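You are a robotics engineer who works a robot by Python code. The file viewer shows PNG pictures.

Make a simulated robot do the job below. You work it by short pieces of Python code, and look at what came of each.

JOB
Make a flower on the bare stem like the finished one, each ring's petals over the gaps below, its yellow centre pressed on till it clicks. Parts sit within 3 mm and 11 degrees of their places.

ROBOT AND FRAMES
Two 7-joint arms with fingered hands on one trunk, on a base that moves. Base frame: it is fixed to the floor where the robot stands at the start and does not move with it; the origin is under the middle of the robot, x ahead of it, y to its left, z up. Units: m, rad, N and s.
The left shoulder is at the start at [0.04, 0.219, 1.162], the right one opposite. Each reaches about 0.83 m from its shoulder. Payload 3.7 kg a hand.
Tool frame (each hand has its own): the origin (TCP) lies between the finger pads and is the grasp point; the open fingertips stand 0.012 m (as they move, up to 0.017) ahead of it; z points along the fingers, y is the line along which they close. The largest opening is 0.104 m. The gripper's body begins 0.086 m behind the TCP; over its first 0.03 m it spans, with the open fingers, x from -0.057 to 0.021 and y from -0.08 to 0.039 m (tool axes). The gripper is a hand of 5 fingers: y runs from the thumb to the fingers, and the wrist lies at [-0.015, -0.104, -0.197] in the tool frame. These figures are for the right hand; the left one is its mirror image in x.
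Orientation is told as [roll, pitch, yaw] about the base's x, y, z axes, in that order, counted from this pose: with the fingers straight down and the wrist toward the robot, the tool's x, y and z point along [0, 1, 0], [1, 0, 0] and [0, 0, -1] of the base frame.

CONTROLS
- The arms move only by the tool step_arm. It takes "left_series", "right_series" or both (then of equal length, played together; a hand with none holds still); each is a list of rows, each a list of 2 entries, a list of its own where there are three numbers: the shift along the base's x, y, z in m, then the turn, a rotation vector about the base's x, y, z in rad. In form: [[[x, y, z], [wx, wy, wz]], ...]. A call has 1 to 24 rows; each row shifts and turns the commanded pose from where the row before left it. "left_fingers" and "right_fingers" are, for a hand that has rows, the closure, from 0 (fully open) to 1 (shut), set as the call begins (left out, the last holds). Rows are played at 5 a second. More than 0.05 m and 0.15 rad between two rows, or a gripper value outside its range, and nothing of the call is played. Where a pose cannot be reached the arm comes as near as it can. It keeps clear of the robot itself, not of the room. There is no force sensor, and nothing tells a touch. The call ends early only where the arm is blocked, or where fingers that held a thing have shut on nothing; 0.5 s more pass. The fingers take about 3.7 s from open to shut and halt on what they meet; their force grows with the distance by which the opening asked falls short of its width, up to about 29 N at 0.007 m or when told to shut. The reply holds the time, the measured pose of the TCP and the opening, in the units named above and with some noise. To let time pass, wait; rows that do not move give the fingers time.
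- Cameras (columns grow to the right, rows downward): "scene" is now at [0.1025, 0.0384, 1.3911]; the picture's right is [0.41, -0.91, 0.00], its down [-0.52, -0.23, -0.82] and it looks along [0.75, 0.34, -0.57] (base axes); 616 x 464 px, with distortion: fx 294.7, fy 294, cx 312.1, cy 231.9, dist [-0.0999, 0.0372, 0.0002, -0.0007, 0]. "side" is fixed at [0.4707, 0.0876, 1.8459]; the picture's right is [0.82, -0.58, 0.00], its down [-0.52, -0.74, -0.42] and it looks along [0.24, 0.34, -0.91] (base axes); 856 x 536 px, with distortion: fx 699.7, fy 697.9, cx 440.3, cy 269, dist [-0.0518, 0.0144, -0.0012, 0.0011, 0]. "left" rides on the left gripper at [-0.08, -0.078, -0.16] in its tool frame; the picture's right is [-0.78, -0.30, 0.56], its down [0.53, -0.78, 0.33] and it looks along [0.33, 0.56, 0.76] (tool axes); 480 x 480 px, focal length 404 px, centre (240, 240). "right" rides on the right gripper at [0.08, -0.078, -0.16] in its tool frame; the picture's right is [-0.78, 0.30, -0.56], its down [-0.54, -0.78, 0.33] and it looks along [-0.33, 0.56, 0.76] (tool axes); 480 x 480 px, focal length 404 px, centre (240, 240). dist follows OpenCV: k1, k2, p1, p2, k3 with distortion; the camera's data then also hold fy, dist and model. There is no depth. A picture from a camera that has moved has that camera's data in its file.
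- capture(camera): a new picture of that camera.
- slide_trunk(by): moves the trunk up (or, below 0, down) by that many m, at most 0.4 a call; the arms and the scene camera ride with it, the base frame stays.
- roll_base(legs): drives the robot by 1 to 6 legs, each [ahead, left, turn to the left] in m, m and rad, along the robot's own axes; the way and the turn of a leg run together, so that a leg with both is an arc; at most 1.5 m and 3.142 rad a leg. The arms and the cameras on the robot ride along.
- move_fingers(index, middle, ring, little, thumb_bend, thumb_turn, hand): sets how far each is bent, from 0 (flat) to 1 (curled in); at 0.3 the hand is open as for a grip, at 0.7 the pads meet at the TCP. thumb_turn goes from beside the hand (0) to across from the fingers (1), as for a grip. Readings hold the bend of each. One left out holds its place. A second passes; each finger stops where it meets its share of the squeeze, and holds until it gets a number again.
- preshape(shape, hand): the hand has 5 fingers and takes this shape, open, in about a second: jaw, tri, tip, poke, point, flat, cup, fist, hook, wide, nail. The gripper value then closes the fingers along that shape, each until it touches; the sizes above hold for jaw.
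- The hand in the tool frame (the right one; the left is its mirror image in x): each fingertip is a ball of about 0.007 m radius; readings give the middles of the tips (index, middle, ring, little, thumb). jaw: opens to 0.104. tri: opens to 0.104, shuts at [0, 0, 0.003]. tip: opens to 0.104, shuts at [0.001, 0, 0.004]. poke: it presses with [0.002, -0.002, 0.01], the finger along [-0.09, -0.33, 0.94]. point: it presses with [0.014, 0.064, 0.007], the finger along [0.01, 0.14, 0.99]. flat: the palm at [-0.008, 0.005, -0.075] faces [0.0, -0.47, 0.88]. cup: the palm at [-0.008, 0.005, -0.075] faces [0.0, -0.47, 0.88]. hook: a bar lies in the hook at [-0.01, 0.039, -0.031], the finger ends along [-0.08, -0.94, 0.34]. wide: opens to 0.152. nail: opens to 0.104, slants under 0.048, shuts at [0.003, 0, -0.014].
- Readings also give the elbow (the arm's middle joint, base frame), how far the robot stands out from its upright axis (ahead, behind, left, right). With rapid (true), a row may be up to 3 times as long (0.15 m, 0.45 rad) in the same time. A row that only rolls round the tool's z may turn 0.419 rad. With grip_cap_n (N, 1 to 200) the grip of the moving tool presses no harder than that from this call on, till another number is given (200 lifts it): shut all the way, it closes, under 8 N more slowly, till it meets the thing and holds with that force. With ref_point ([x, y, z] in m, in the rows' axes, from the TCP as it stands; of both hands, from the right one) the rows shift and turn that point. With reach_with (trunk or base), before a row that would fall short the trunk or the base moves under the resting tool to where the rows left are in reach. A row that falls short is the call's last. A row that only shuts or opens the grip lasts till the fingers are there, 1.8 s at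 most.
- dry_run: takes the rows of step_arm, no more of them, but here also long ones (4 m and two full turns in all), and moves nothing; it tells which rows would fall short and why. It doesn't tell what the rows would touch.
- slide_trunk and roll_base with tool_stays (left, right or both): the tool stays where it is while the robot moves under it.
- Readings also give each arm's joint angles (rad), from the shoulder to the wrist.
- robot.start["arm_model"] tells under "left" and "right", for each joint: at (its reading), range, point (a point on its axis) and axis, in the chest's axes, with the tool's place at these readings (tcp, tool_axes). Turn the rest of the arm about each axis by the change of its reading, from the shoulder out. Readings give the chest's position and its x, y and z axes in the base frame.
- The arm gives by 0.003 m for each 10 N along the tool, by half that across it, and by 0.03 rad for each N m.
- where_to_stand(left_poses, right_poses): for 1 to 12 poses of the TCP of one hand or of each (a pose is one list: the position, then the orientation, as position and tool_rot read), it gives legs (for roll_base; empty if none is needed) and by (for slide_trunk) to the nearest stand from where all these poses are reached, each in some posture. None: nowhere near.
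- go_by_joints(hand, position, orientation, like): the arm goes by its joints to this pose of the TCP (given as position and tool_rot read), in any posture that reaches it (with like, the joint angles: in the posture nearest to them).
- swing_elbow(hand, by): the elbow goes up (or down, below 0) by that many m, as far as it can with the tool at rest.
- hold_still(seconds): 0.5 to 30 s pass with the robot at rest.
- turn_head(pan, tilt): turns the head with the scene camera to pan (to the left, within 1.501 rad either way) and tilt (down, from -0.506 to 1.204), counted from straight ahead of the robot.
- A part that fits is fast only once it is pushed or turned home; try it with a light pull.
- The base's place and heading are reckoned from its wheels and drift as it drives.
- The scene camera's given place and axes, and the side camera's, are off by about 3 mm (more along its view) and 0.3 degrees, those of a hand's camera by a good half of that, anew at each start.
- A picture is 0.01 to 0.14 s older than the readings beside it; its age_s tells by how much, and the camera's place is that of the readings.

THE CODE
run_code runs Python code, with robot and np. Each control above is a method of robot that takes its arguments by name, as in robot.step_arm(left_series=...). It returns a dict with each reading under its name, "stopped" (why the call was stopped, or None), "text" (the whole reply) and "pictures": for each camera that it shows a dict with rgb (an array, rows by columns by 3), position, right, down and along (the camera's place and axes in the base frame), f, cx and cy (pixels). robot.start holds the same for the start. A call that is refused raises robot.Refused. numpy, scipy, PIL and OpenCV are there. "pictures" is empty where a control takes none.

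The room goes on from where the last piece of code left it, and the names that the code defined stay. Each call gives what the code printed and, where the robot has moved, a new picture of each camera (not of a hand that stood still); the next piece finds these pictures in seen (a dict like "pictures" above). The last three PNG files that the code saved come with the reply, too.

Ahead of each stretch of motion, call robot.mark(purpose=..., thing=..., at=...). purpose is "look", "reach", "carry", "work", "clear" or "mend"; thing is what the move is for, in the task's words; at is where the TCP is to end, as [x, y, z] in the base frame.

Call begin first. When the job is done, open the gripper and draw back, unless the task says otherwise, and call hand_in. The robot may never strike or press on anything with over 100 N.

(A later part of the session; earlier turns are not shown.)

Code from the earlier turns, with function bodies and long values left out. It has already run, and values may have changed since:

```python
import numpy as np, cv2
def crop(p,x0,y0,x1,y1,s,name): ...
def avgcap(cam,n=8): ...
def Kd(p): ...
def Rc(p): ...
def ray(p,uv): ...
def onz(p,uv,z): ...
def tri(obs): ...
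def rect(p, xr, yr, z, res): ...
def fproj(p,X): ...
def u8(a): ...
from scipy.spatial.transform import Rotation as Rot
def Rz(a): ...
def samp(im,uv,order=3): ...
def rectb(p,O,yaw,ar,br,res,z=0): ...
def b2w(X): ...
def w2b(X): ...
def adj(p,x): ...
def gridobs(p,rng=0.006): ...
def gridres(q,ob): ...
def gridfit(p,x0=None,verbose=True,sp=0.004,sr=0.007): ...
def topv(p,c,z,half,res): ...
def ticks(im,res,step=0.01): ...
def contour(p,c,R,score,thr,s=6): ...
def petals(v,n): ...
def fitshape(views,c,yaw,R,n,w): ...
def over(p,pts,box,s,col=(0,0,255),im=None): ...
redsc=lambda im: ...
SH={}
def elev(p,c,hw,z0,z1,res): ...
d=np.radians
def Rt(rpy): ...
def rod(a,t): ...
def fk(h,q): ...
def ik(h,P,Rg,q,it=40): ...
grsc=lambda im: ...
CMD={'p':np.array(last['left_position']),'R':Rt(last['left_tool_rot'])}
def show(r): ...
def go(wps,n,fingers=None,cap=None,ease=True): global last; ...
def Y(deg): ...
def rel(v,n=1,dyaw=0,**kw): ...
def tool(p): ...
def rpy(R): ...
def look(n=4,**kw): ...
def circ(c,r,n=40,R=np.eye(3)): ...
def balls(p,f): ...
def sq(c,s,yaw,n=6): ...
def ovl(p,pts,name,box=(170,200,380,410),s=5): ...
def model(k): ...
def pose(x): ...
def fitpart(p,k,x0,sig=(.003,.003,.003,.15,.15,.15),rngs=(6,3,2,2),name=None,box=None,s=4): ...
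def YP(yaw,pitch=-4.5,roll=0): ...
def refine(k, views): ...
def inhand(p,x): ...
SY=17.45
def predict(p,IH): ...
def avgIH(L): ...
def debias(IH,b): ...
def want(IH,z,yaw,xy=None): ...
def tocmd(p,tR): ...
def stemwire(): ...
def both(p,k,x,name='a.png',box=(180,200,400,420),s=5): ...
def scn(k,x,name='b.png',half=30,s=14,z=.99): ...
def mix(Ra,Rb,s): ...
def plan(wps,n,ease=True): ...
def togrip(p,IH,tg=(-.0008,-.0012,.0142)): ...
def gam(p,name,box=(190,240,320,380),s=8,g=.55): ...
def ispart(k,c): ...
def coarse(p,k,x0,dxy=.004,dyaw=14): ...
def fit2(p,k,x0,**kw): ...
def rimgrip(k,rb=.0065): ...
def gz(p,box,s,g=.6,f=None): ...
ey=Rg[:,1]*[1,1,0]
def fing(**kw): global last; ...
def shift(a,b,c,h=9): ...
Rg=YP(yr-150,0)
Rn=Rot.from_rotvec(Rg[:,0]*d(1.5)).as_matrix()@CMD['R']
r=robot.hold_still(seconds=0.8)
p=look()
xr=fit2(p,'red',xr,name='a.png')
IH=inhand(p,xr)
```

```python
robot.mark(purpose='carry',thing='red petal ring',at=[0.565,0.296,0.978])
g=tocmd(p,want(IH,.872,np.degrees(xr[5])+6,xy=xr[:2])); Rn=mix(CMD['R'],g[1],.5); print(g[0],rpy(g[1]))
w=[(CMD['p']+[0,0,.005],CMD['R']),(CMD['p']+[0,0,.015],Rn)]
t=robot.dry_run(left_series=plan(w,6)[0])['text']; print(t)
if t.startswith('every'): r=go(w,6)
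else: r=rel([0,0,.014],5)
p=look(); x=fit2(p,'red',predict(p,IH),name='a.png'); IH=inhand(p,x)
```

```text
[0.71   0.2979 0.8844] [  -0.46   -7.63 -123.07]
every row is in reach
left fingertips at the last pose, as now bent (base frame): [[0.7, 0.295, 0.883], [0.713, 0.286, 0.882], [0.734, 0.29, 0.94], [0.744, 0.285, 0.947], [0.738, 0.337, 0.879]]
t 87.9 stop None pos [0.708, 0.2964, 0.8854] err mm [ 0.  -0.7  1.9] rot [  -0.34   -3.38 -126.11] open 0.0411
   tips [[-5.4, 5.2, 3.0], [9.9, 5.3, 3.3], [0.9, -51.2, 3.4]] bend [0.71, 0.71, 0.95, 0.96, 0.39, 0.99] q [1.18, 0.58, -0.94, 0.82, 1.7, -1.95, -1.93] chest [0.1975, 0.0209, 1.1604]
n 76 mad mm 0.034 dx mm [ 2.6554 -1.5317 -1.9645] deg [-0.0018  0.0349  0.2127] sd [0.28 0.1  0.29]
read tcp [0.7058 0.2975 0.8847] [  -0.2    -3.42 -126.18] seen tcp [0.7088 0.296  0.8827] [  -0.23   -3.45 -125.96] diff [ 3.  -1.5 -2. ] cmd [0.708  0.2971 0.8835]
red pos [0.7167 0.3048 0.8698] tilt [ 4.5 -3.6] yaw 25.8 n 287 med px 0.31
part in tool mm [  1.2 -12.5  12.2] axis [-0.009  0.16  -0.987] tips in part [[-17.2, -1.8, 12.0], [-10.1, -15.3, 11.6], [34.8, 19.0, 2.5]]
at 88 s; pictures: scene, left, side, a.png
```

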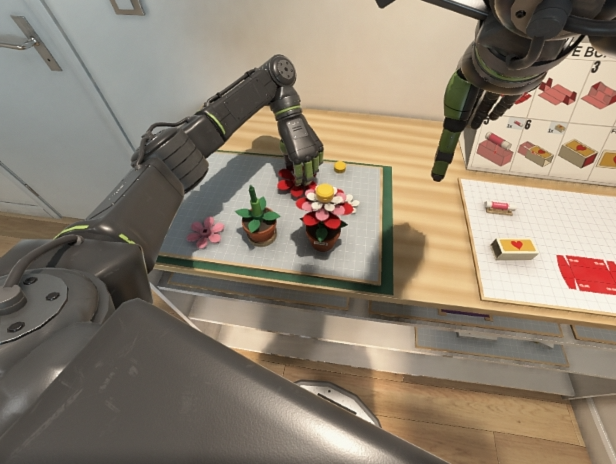

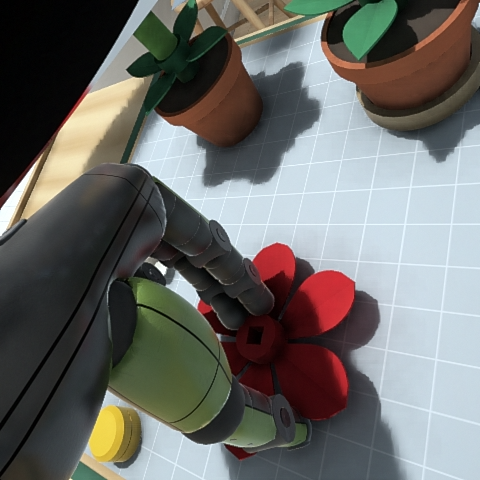

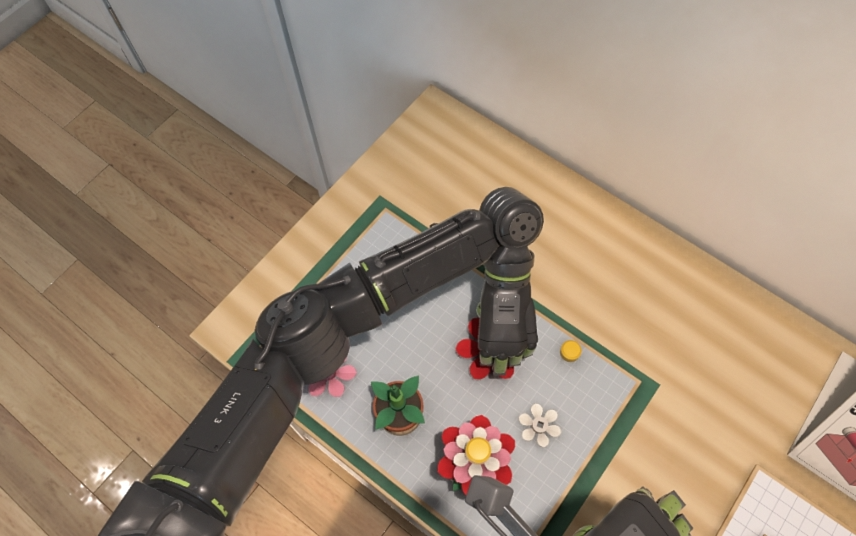

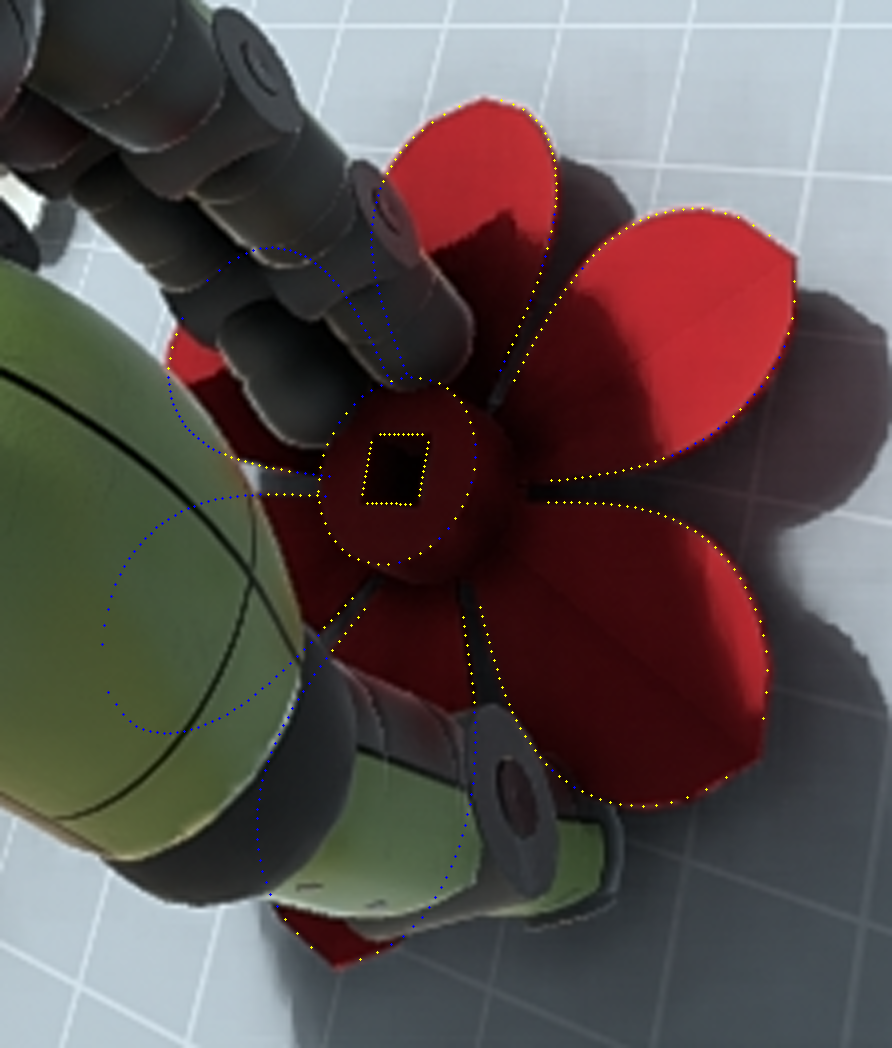

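```python
g=tocmd(p,want(IH,.885,62,xy=np.array([.70,.315])))
r=go([g],8)
p=look(); x=fit2(p,'red',predict(p,IH),name='a.png'); IH2=inhand(p,x)
if not r['stopped'] and np.linalg.norm(IH2[0]-IH[0])<.001 and np.linalg.norm(IH2[1][:,2]-IH[1][:,2])<.02:
    IH=IH2; g=tocmd(p,want(IH,1.012,SY+90)); print(g[0],rpy(g[1])); c=CMD['p']
    w=[([.675,.312,.97],mix(CMD['R'],g[1],.35)),([.625,.305,1.035],mix(CMD['R'],g[1],.72)),g]
    t=robot.dry_run(left_series=plan(w,14)[0]+[[[0,0,-.048],[0,0,0]]])['text']; print(t)
    if t.startswith('every'):
        r=go(w,14)
        p=look(); x=fit2(p,'red',predict(p,IH)); IH=inhand(p,x); both(p,'red',x,box=(180,220,420,460)); q=scn('red',x,half=40,s=10)
```

```text
t 89.7 stop None pos [0.6982, 0.3047, 0.9026] err mm [ 0.2 -1.   2.7] rot [ -0.4   -9.28 -89.84] open 0.0411
   tips [[-5.4, 5.2, 3.0], [9.9, 5.3, 3.3], [0.9, -51.2, 3.4]] bend [0.71, 0.71, 0.95, 0.96, 0.39, 0.99] q [0.96, 0.85, -0.75, 1.22, 1.88, -1.56, -1.34] chest [0.197, 0.0213, 1.1603]
n 86 mad mm 0.016 dx mm [ 2.7138 -1.7271 -2.8706] deg [-0.0627 -0.1392  0.0171] sd [0.23 0.12 0.27]
read tcp [0.6962 0.3059 0.9023] [ -0.51  -9.16 -89.7 ] seen tcp [0.6993 0.304  0.8997] [ -0.37  -9.22 -89.7 ] diff [ 3.1 -1.9 -2.6] cmd [0.698  0.3057 0.8999]
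red pos [0.7004 0.3144 0.8856] tilt [ 0.3 -0.4] yaw 62.1 n 309 med px 0.29
part in tool mm [  1.2 -12.5  12.2] axis [-0.013  0.165 -0.986] tips in part [[-17.1, -1.9, 12.1], [-10.0, -15.4, 11.6], [34.8, 18.9, 2.3]]
[0.5617 0.2977 1.0263] [ -0.92  -9.24 -44.48]
every row is in reach
left fingertips at the last pose, as now bent (base frame): [[0.562, 0.29, 0.978], [0.572, 0.3, 0.978], [0.568, 0.327, 1.033], [0.574, 0.336, 1.039], [0.526, 0.332, 0.969]]
t 92.8 stop None pos [0.5604, 0.2963, 1.0302] err mm [-1.3 -1.4  3.9] rot [ -1.09  -9.45 -44.18] open 0.0411
   tips [[-5.4, 5.2, 3.0], [9.9, 5.3, 3.3], [0.9, -51.2, 3.4]] bend [0.71, 0.71, 0.95, 0.96, 0.39, 1.0] q [0.76, 1.7, -0.64, 2.26, 1.91, -0.82, -0.22] chest [0.1948, 0.0225, 1.1589]
n 83 mad mm 0.034 dx mm [ 2.6473 -0.4606 -2.8138] deg [ 0.0351 -0.0668  0.2346] sd [0.16 0.23 0.19]
read tcp [0.5603 0.2974 1.0301] [ -1.04  -9.42 -44.29] seen tcp [0.5632 0.2975 1.0274] [ -0.97  -9.44 -44.07] diff [ 2.9  0.2 -2.7] cmd [0.5617 0.2977 1.0263]
red pos [0.5564 0.3055 1.0134] tilt [-0.2 -0.4] yaw 107.5 n 295 med px 0.26
part in tool mm [  1.2 -12.6  12.1] axis [-0.019  0.157 -0.987] tips in part [[-17.2, -2.0, 11.9], [-10.1, -15.6, 11.3], [34.7, 18.9, 2.5]]
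at 93 s; pictures: scene, left, side, a.png, b.png
```

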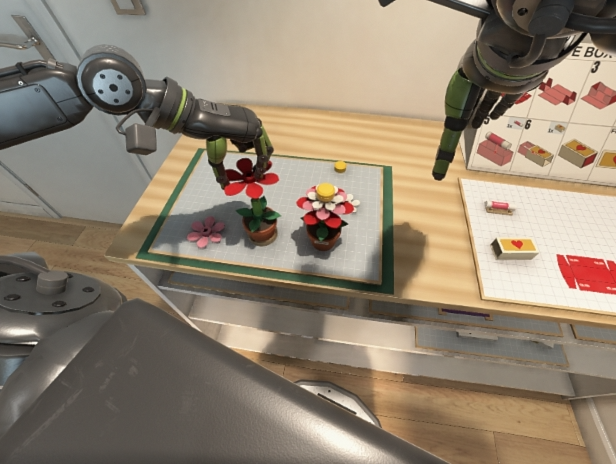

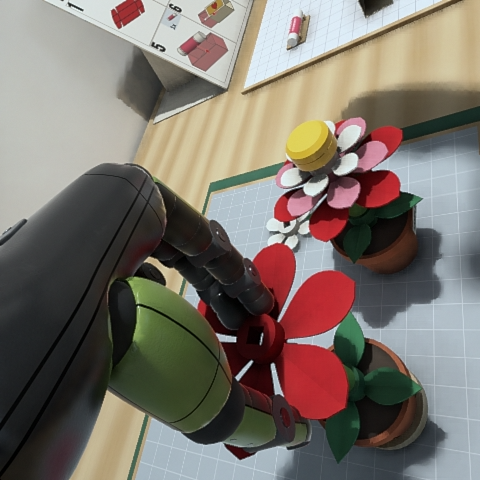

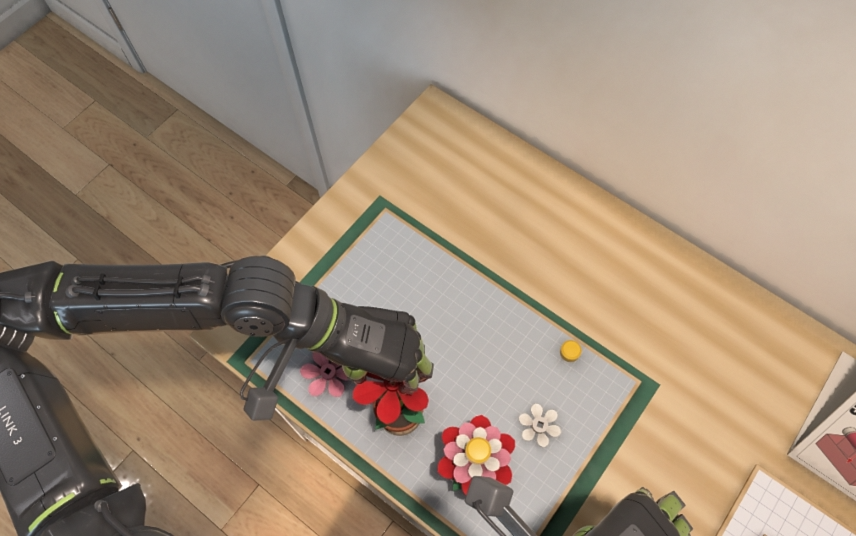

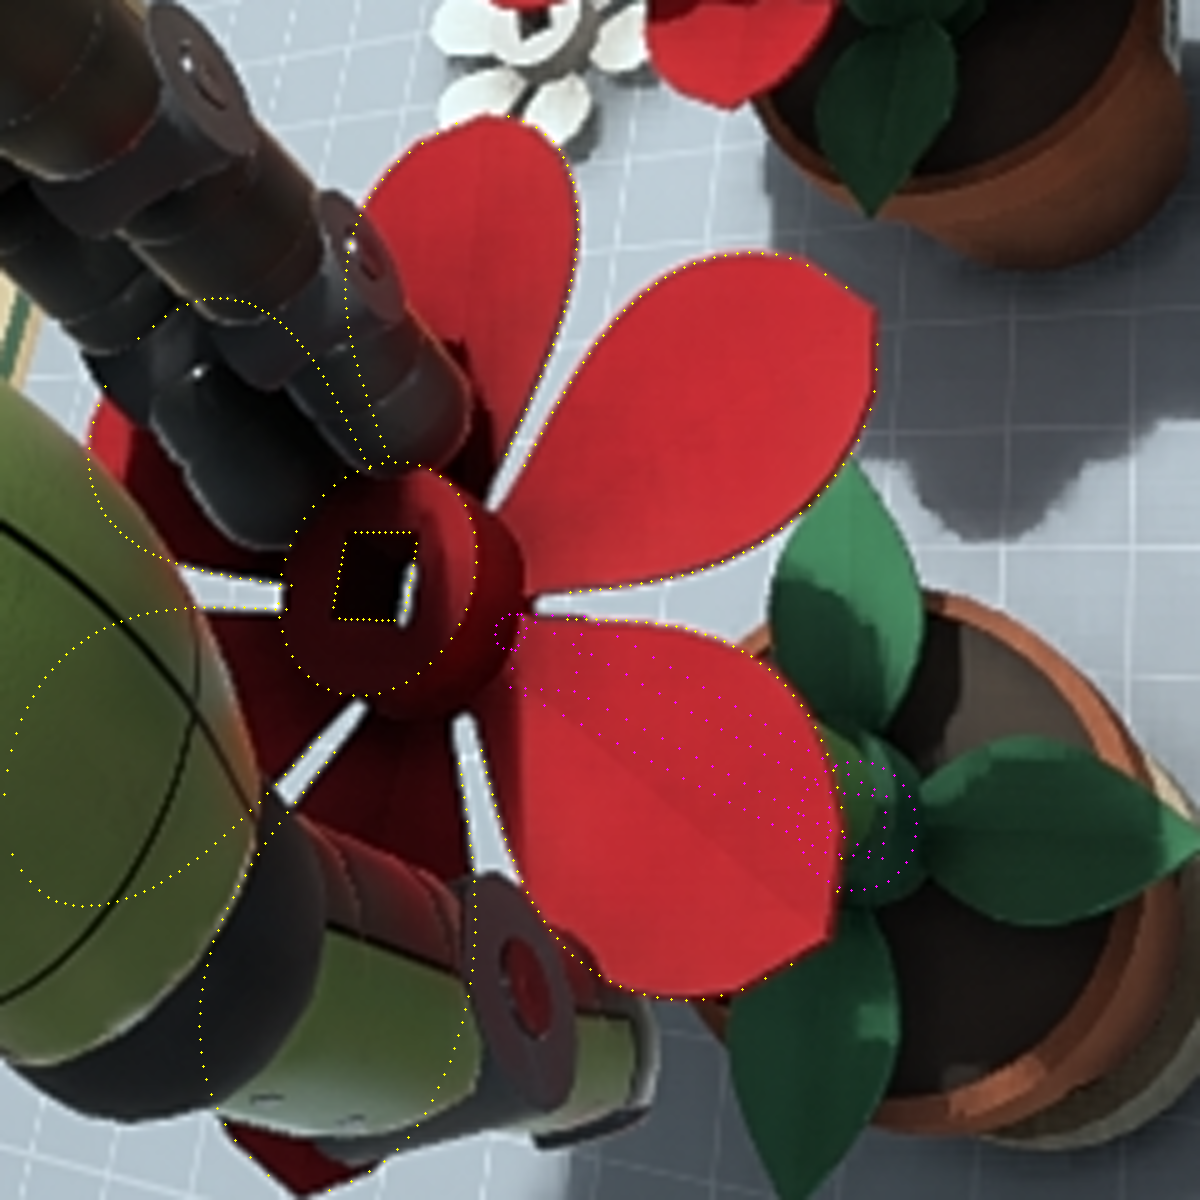

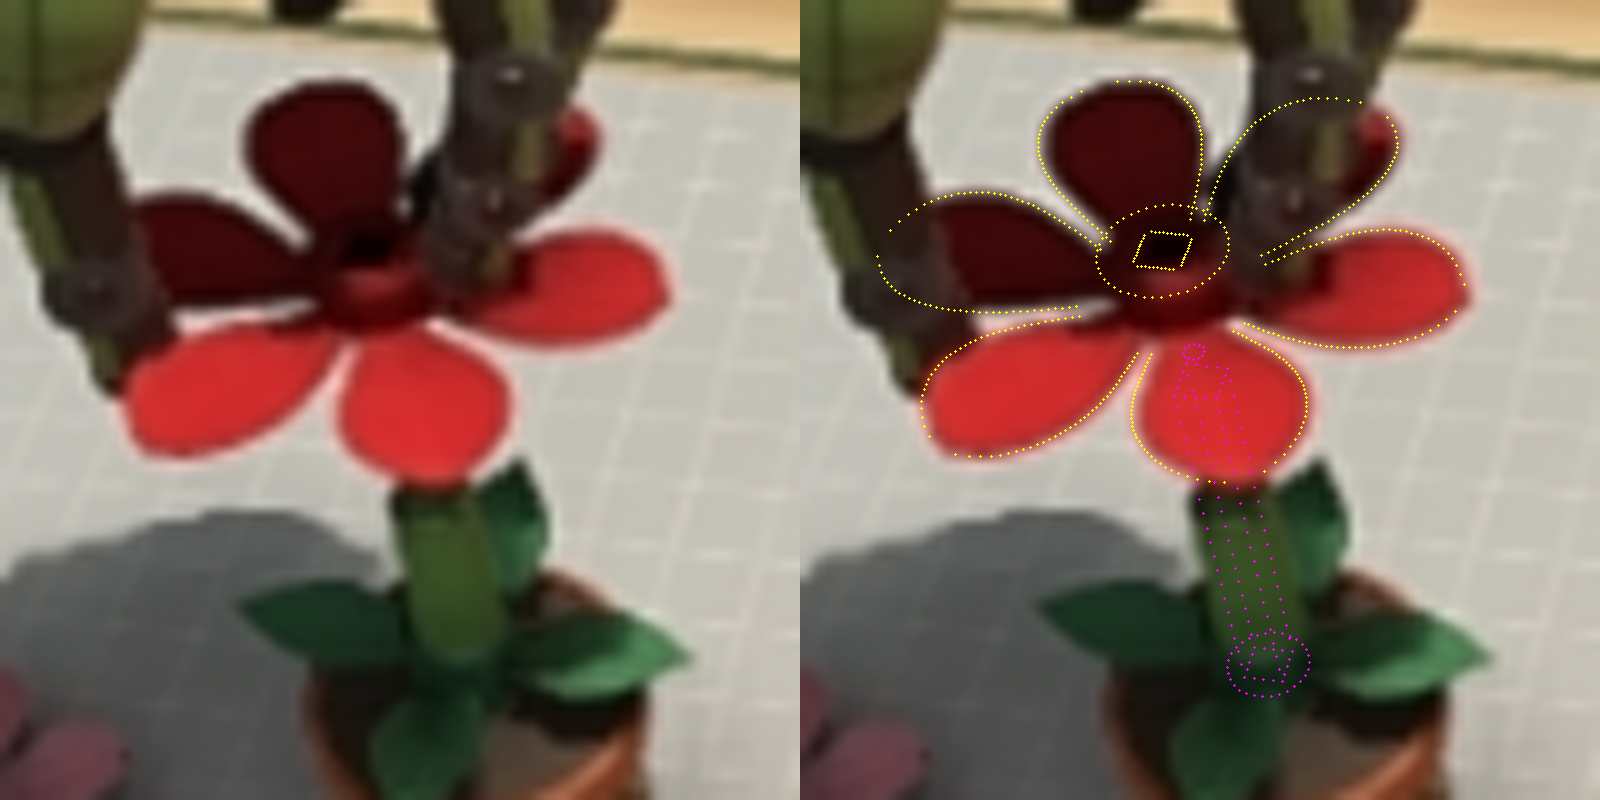

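```python
STEM=np.array([0.5564,0.3041])
def down(k,z,yaw,n=5,lead=.4,rot=True):
    global p,x,IH,r
    g=tocmd(p,want(IH,z,yaw))
    if not rot: g=(CMD['p']+np.r_[STEM,z]-x[:3],CMD['R'])
    dz=CMD['p'][2]-g[0][2]
    r=go([(g[0]+[0,0,dz*(1-lead)],g[1]),g],n)
    p=look(); x=fit2(p,k,predict(p,IH)); IH=inhand(p,x)
down('red',.998,SY+90)
both(p,'red',x,box=(180,220,420,460))
xl=fitpart(p,'leaf',np.r_[STEM,.918,0,0,d(SY)],sig=(.003,.003,.0003,.01,.01,.1),rngs=(3,2))
```

```text
t 94.2 stop None pos [0.5608, 0.2968, 1.0138] err mm [-1.   0.6  3. ] rot [ -0.92  -9.   -44.18] open 0.0411
   tips [[-5.4, 5.2, 3.0], [9.9, 5.3, 3.3], [0.9, -51.2, 3.4]] bend [0.71, 0.71, 0.95, 0.96, 0.39, 1.0] q [0.74, 1.7, -0.66, 2.28, 1.86, -0.78, -0.21] chest [0.1951, 0.0227, 1.1589]
n 82 mad mm 0.032 dx mm [ 3.467  -1.2825 -1.8253] deg [0.0411 0.014  0.0991] sd [0.15 0.23 0.18]
read tcp [0.5599 0.2967 1.0136] [ -0.95  -9.01 -44.2 ] seen tcp [0.5634 0.2958 1.0118] [ -0.93  -8.97 -44.11] diff [ 3.5 -1.  -1.9] cmd [0.5618 0.2962 1.0108]
red pos [0.5563 0.3038 0.9981] tilt [0.4 0.3] yaw 107.6 n 292 med px 0.27
part in tool mm [  1.1 -12.7  11.9] axis [-0.017  0.163 -0.986] tips in part [[-17.2, -2.1, 11.8], [-10.2, -15.7, 11.2], [34.7, 18.7, 2.1]]
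leaf pos [0.5562 0.304  0.918 ] tilt [-0.3 -0. ] yaw 17.4 n 166 med px 0.18
at 94 s; pictures: scene, left, side, a.png
```

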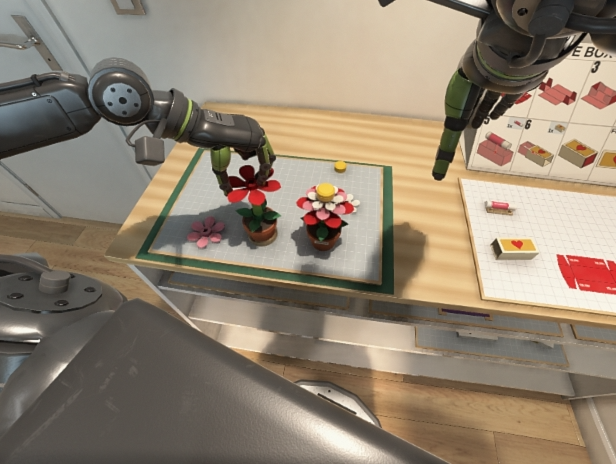

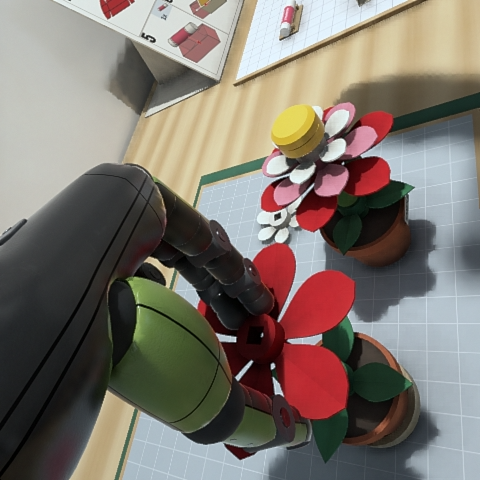

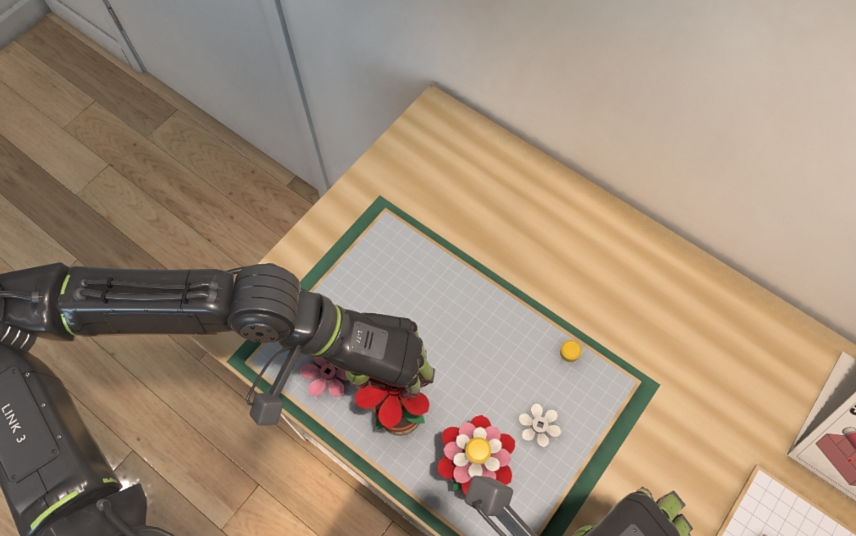

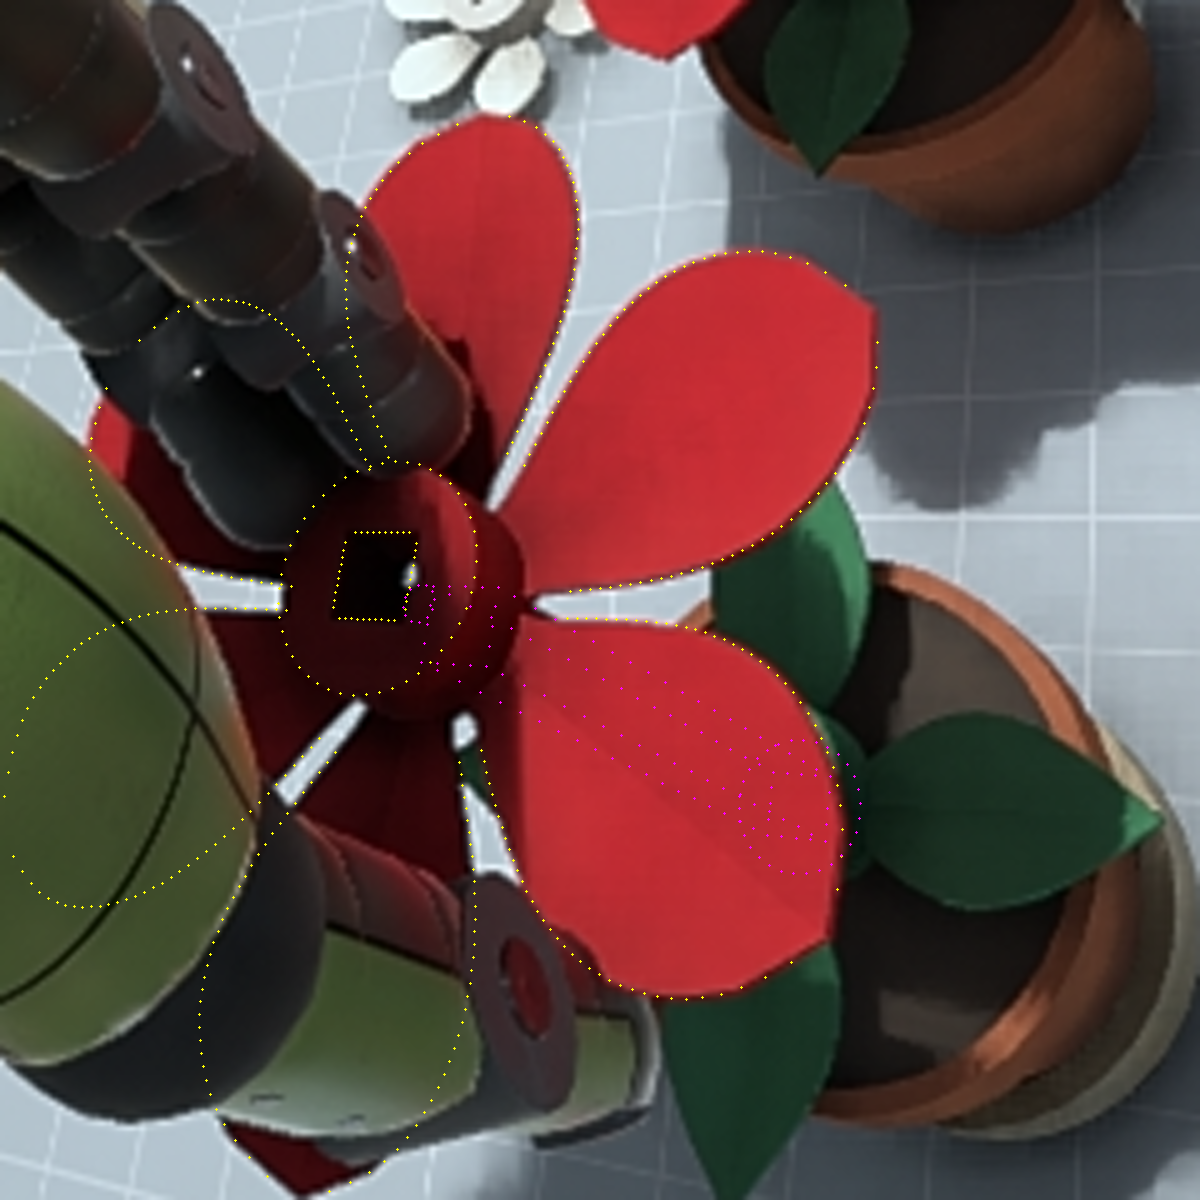

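```python
IH0=IH
down('red',.989,SY+90,n=4,rot=False)
if x[2]<.991 and np.linalg.norm(x[3:5])<d(3):
    down('red',.9650,SY+90,n=6,rot=False)
both(p,'red',x,box=(180,220,420,460))
xs=fit2(p,'red',np.r_[.594,.1820,.964,0,0,d(SY+90)],sig=(.0005,.0005,.003,.01,.01,.1),name='b.png')
```

```text
t 95.5 stop None pos [0.5626, 0.2953, 1.0046] err mm [ 0.7 -1.2  2.8] rot [ -1.2   -9.05 -44.35] open 0.0427
   tips [[-6.1, 6.2, 3.1], [11.3, 6.1, 2.2], [3.7, -50.4, 3.1]] bend [0.7, 0.71, 0.95, 0.96, 0.35, 1.0] q [0.72, 1.69, -0.68, 2.27, 1.84, -0.76, -0.22] chest [0.195, 0.0227, 1.1589]
n 79 mad mm 0.045 dx mm [ 2.6981 -1.0897 -0.747 ] deg [ 0.035  -0.1183  0.1519] sd [0.16 0.24 0.2 ]
read tcp [0.5614 0.2962 1.0029] [ -1.09  -8.87 -44.22] seen tcp [0.5645 0.2956 1.0024] [ -0.98  -8.93 -44.08] diff [ 3.  -0.7 -0.5] cmd [0.5619 0.2965 1.0018]
red pos [0.5578 0.3034 0.989 ] tilt [0.2 0.2] yaw 105.3 n 299 med px 0.26
part in tool mm [  1.2 -12.2  11.7] axis [-0.016  0.161 -0.987] tips in part [[-18.1, -2.4, 11.5], [-9.0, -17.3, 12.1], [35.0, 17.6, 2.3]]
t 97.2 stop None pos [0.562, 0.2964, 0.9795] err mm [ 1.6 -0.8  1.7] rot [ -1.03  -9.05 -44.23] open 0.0445
   tips [[-7.2, 6.4, 2.5], [10.7, 4.7, 1.6], [4.3, -50.9, 2.7]] bend [0.7, 0.71, 0.95, 0.96, 0.36, 1.0] q [0.68, 1.7, -0.74, 2.28, 1.8, -0.68, -0.24] chest [0.195, 0.0226, 1.1589]
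n 87 mad mm 0.034 dx mm [ 2.5553 -0.8814 -1.6193] deg [ 0.1579 -0.0756  0.1639] sd [0.12 0.19 0.16]
read tcp [0.5607 0.297  0.9795] [ -1.1   -9.01 -44.21] seen tcp [0.5635 0.2969 0.978 ] [ -0.93  -8.96 -44.07] diff [ 2.8 -0.1 -1.5] cmd [0.5604 0.2972 0.9778]
red pos [0.5562 0.3041 0.9651] tilt [0.5 0.5] yaw 102.5 n 265 med px 0.23
part in tool mm [  0.3 -12.1  11.1] axis [-0.016  0.167 -0.986] tips in part [[-18.1, -3.1, 11.6], [-6.8, -17.1, 12.0], [35.3, 18.4, 1.7]]
red pos [0.5927 0.1832 0.9646] tilt [-0.1  0.1] yaw 106.9 n 232 med px 0.28
at 97 s; pictures: scene, left, side, a.png, b.png
```

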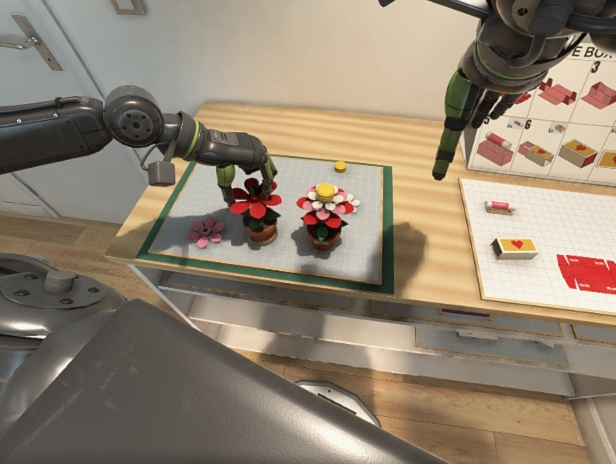

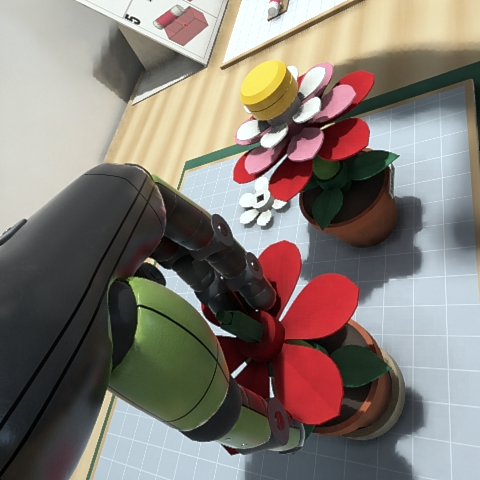

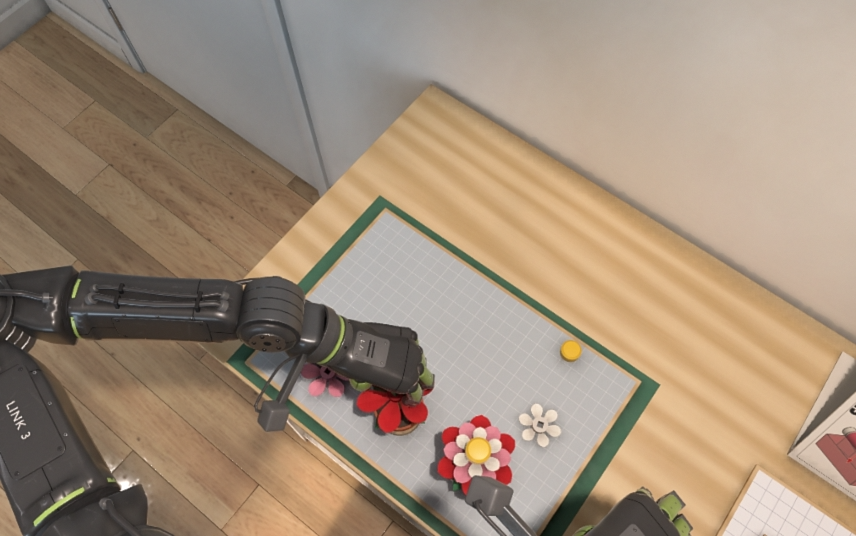

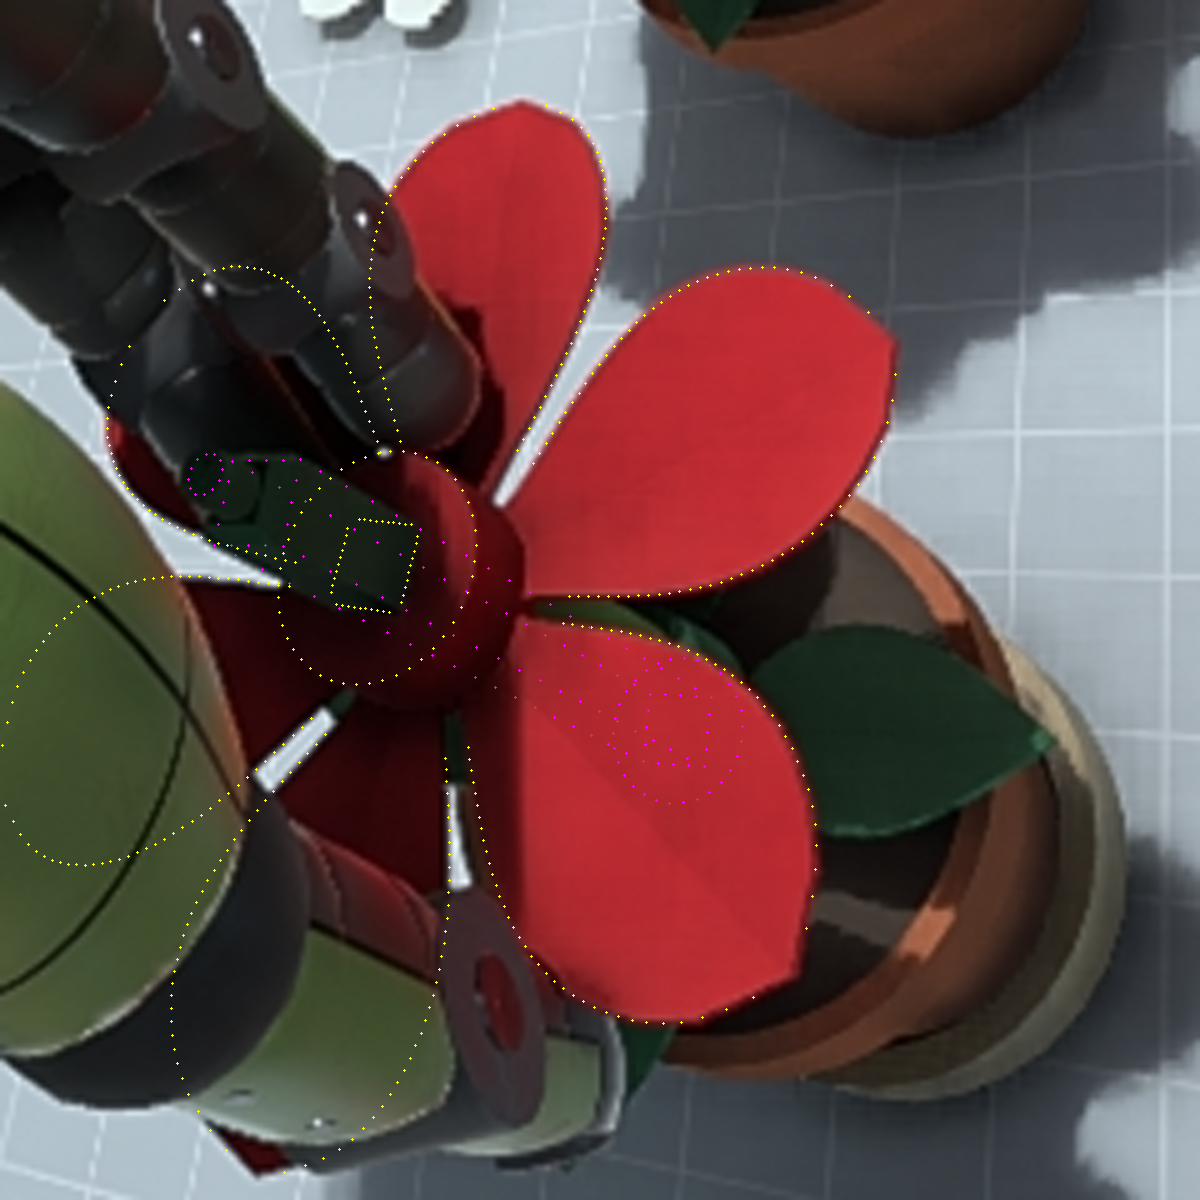

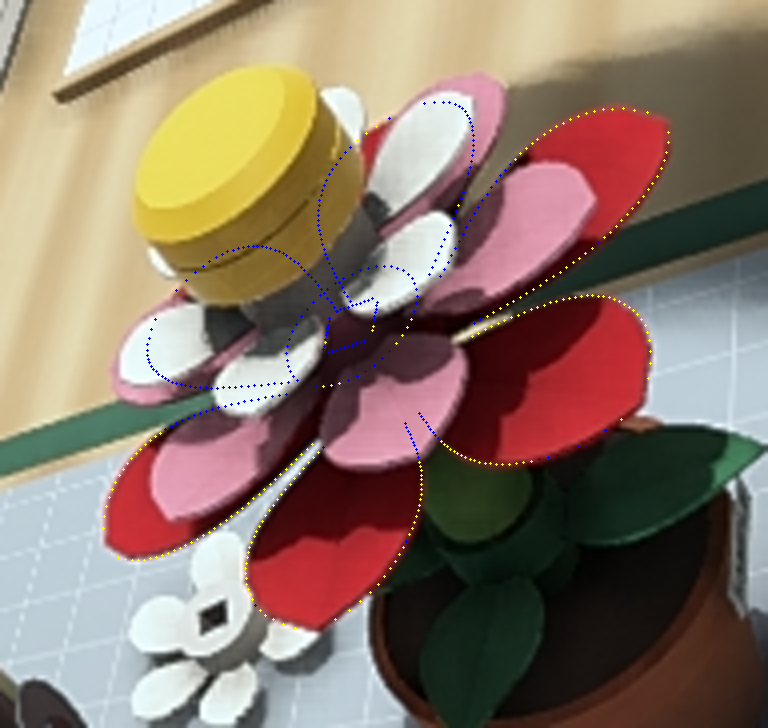

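```python
xl=fitpart(p,'leaf',np.r_[STEM,.918,0,0,d(SY)],sig=(.003,.003,.0003,.01,.01,.1),rngs=(3,2))
def spin(deg,dz=0,n=3):
    t,R=tool(p); o=np.r_[t[:2]-STEM,0]; return go([(CMD['p']+Rz(d(deg))@o-o+[0,0,dz],Rz(d(deg))@CMD['R'])],n)
r=spin(4.8,-.0008)
p=look(); x=fit2(p,'red',predict(p,IH)); IH=inhand(p,x)
robot.mark(purpose='clear',thing='red petal ring',at=[0.56,0.298,1.03])
r=fing(thumb_bend=0.28)
p=look(); x=fit2(p,'red',x); IH=inhand(p,x)
both(p,'red',x,box=(180,220,420,480))
```

```text
leaf pos [0.5568 0.3039 0.918 ] tilt [-0.1 -0.2] yaw 16.0 n 69 med px 0.19
t 98.3 stop None pos [0.5621, 0.296, 0.9778] err mm [ 1.1 -1.8  0.8] rot [ -1.26  -9.17 -39.59] open 0.0436
   tips [[-7.5, 8.9, 3.1], [10.5, 7.6, 1.9], [5.7, -49.4, 2.0]] bend [0.7, 0.7, 0.95, 0.96, 0.41, 1.0] q [0.67, 1.71, -0.74, 2.31, 1.69, -0.65, -0.08] chest [0.1951, 0.0228, 1.1589]
n 92 mad mm 0.027 dx mm [ 2.6679 -0.6683 -1.9915] deg [ 0.1656 -0.038   0.2177] sd [0.12 0.2  0.17]
read tcp [0.5613 0.2965 0.9787] [ -1.34  -9.1  -39.71] seen tcp [0.5641 0.2967 0.9768] [ -1.19  -9.03 -39.52] diff [ 2.8  0.2 -1.9] cmd [0.561  0.2978 0.977 ]
red pos [0.5566 0.3021 0.964 ] tilt [1.6 1.2] yaw 106.1 n 274 med px 0.26
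part in tool mm [ -0.3 -11.1  11.1] axis [-0.028  0.19  -0.981] tips in part [[-18.8, -4.4, 11.9], [-7.5, -18.5, 12.3], [36.0, 17.1, 1.5]]
t 99.6 stop None pos [0.5621, 0.2959, 0.9778] err mm [ 1.1 -1.9  0.8] rot [ -1.32  -8.94 -39.71] open 0.0547
   tips [[-7.5, 8.9, 3.1], [10.9, 6.3, 2.7], [8.9, -60.8, -0.2]] bend [0.7, 0.7, 0.95, 0.96, 0.35, 1.0] q [0.67, 1.71, -0.74, 2.31, 1.69, -0.65, -0.08] chest [0.1951, 0.0227, 1.1589]
n 97 mad mm 0.025 dx mm [ 2.672  -0.6467 -2.0125] deg [ 0.1686 -0.0382  0.2138] sd [0.11 0.19 0.16]
read tcp [0.5613 0.2964 0.9787] [ -1.32  -9.1  -39.75] seen tcp [0.5641 0.2966 0.9768] [ -1.16  -9.02 -39.56] diff [ 2.8  0.3 -1.9] cmd [0.561  0.2978 0.977 ]
red pos [0.555  0.3043 0.9639] tilt [0.9 0.8] yaw 105.1 n 277 med px 0.23
part in tool mm [  0.4 -13.7  10.8] axis [-0.023  0.177 -0.984] tips in part [[-21.5, -5.8, 11.8], [-8.7, -19.3, 11.3], [44.4, 20.8, 2.3]]
at 100 s; pictures: scene, left, side, a.png
```

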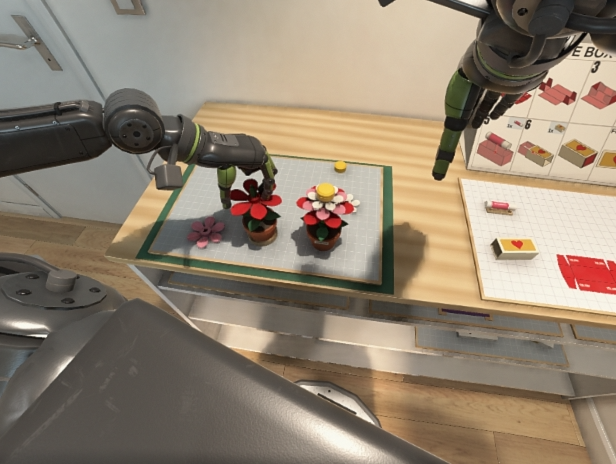

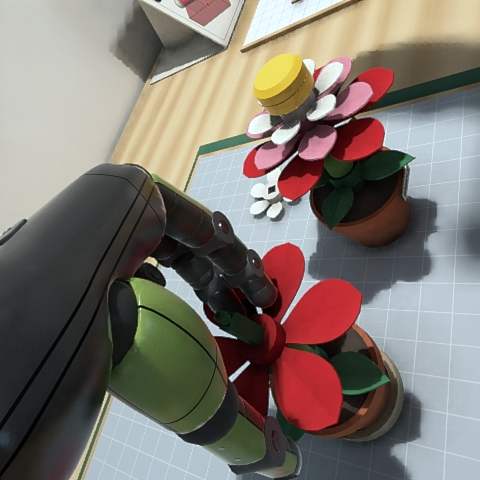

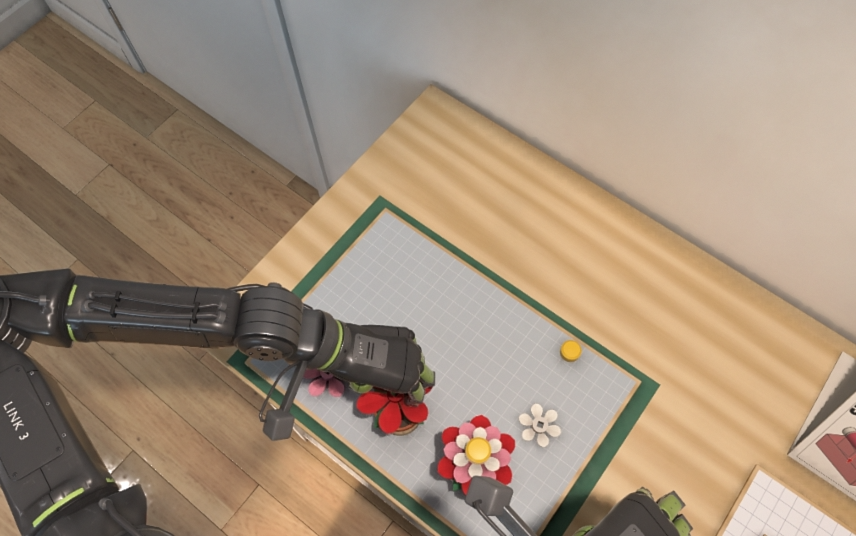

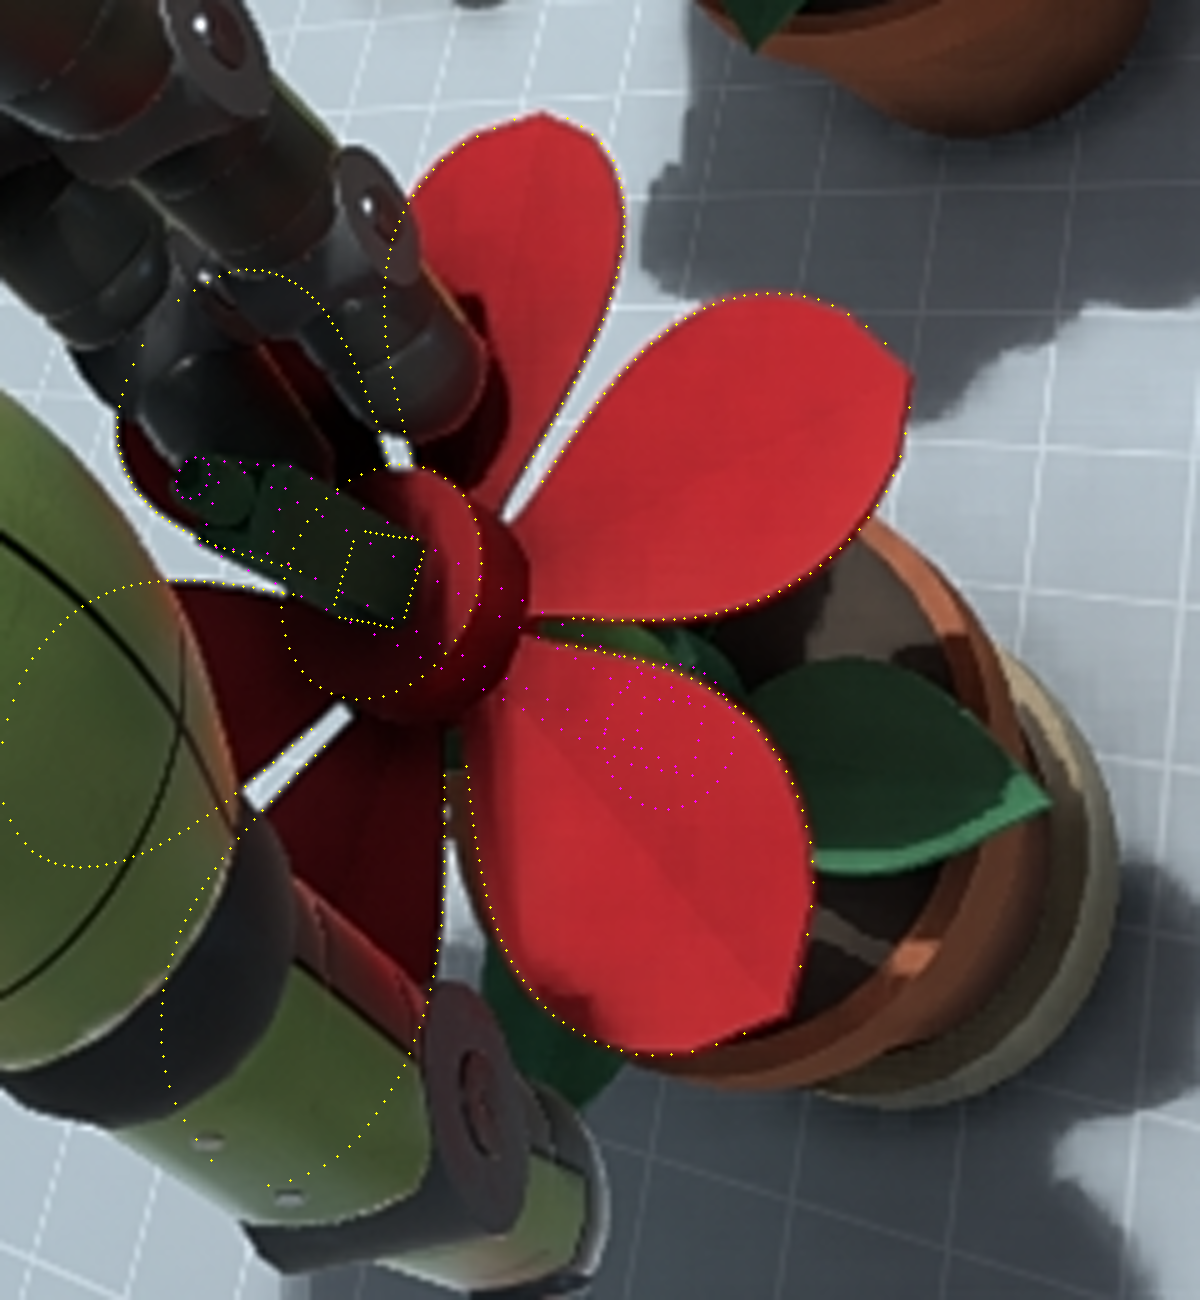

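```python
c=CMD['p']; R_=CMD['R']; o=(-R_[:,0]*.002)*[1,1,0]
Rg=YP(-67.4,.5); Pg=np.r_[SH['pink'][:2],.888]-Rg@np.array([.001,-.010,0])+[-.0022,.0012,0]
w=[(c+o+[0,0,.012],R_),(c+o+[0,0,.052],R_),([.535,.355,1.035],mix(R_,Rg,.6)),([Pg[0]-.003,Pg[1]+.008,.985],Rg),(Pg,Rg)]
t=robot.dry_run(left_series=plan(w,16)[0]+[[[0,0,-.02],[0,0,0]]])['text']; print(t)
if t.startswith('every'):
    robot.mark(purpose='reach',thing='pink petal ring',at=[0.509,0.404,0.87])
    r=go(w,16,cap=200)
    r=fing(index=0.69,middle=0.69,thumb_bend=0.325,thumb_turn=0.965)
    p=look(); xp=fit2(p,'pink',np.r_[SH['pink'][:2],.856,0,0,SH['pink'][2]],name='a.png'); IH=inhand(p,xp)
    ovl(p,[],'b.png',box=(150,200,400,480),s=4)
```

```text
every row is in reach
left fingertips at the last pose, as now bent (base frame): [[0.501, 0.394, 0.866], [0.518, 0.402, 0.866], [0.526, 0.42, 0.924], [0.536, 0.425, 0.932], [0.491, 0.463, 0.87]]
t 103.3 stop None pos [0.505, 0.4028, 0.8888] err mm [-1.  -2.4  0.9] rot [  0.    -0.17 -67.21] open 0.0546
   tips [[-7.5, 8.9, 3.1], [10.3, 4.6, 3.0], [8.9, -60.8, -0.2]] bend [0.7, 0.71, 0.95, 0.96, 0.3, 1.0] q [0.74, 1.77, -1.11, 1.99, 2.23, -0.87, -1.27] chest [0.1951, 0.023, 1.1589]
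t 104.2 stop None pos [0.506, 0.4029, 0.8891] err mm [-0.  -2.3  1.2] rot [  0.06  -0.17 -67.21] open 0.0514
   tips [[-5.8, 8.7, 4.0], [10.8, 8.7, 3.9], [-5.4, -57.7, 2.1]] bend [0.68, 0.69, 0.95, 0.96, 0.33, 0.95] q [0.74, 1.77, -1.11, 1.99, 2.23, -0.87, -1.27] chest [0.1951, 0.023, 1.1589]
n 69 mad mm 0.042 dx mm [ 2.7478 -1.8338 -2.2085] deg [ 0.1553 -0.1286  0.2603] sd [0.1  0.12 0.13]
read tcp [0.5047 0.4037 0.8892] [  0.04  -0.11 -67.34] seen tcp [0.508  0.4028 0.8871] [  0.22  -0.02 -67.08] diff [ 3.3 -0.9 -2.1] cmd [0.506  0.4052 0.8879]
pink pos [0.5057 0.4131 0.8554] tilt [-1.5  0. ] yaw 22.3 n 305 med px 0.44
part in tool mm [  1.8 -10.5  31.8] axis [ 0.014 -0.023 -1.   ] tips in part [[-7.8, -19.9, 27.2], [8.8, -19.7, 27.6], [-8.1, 46.5, 30.6]]
tips world [[0.5061 0.3925 0.8831]
 [0.5213 0.399  0.8833]
 [0.4806 0.4538 0.885 ]]
at 104 s; pictures: scene, left, side, a.png, b.png
```

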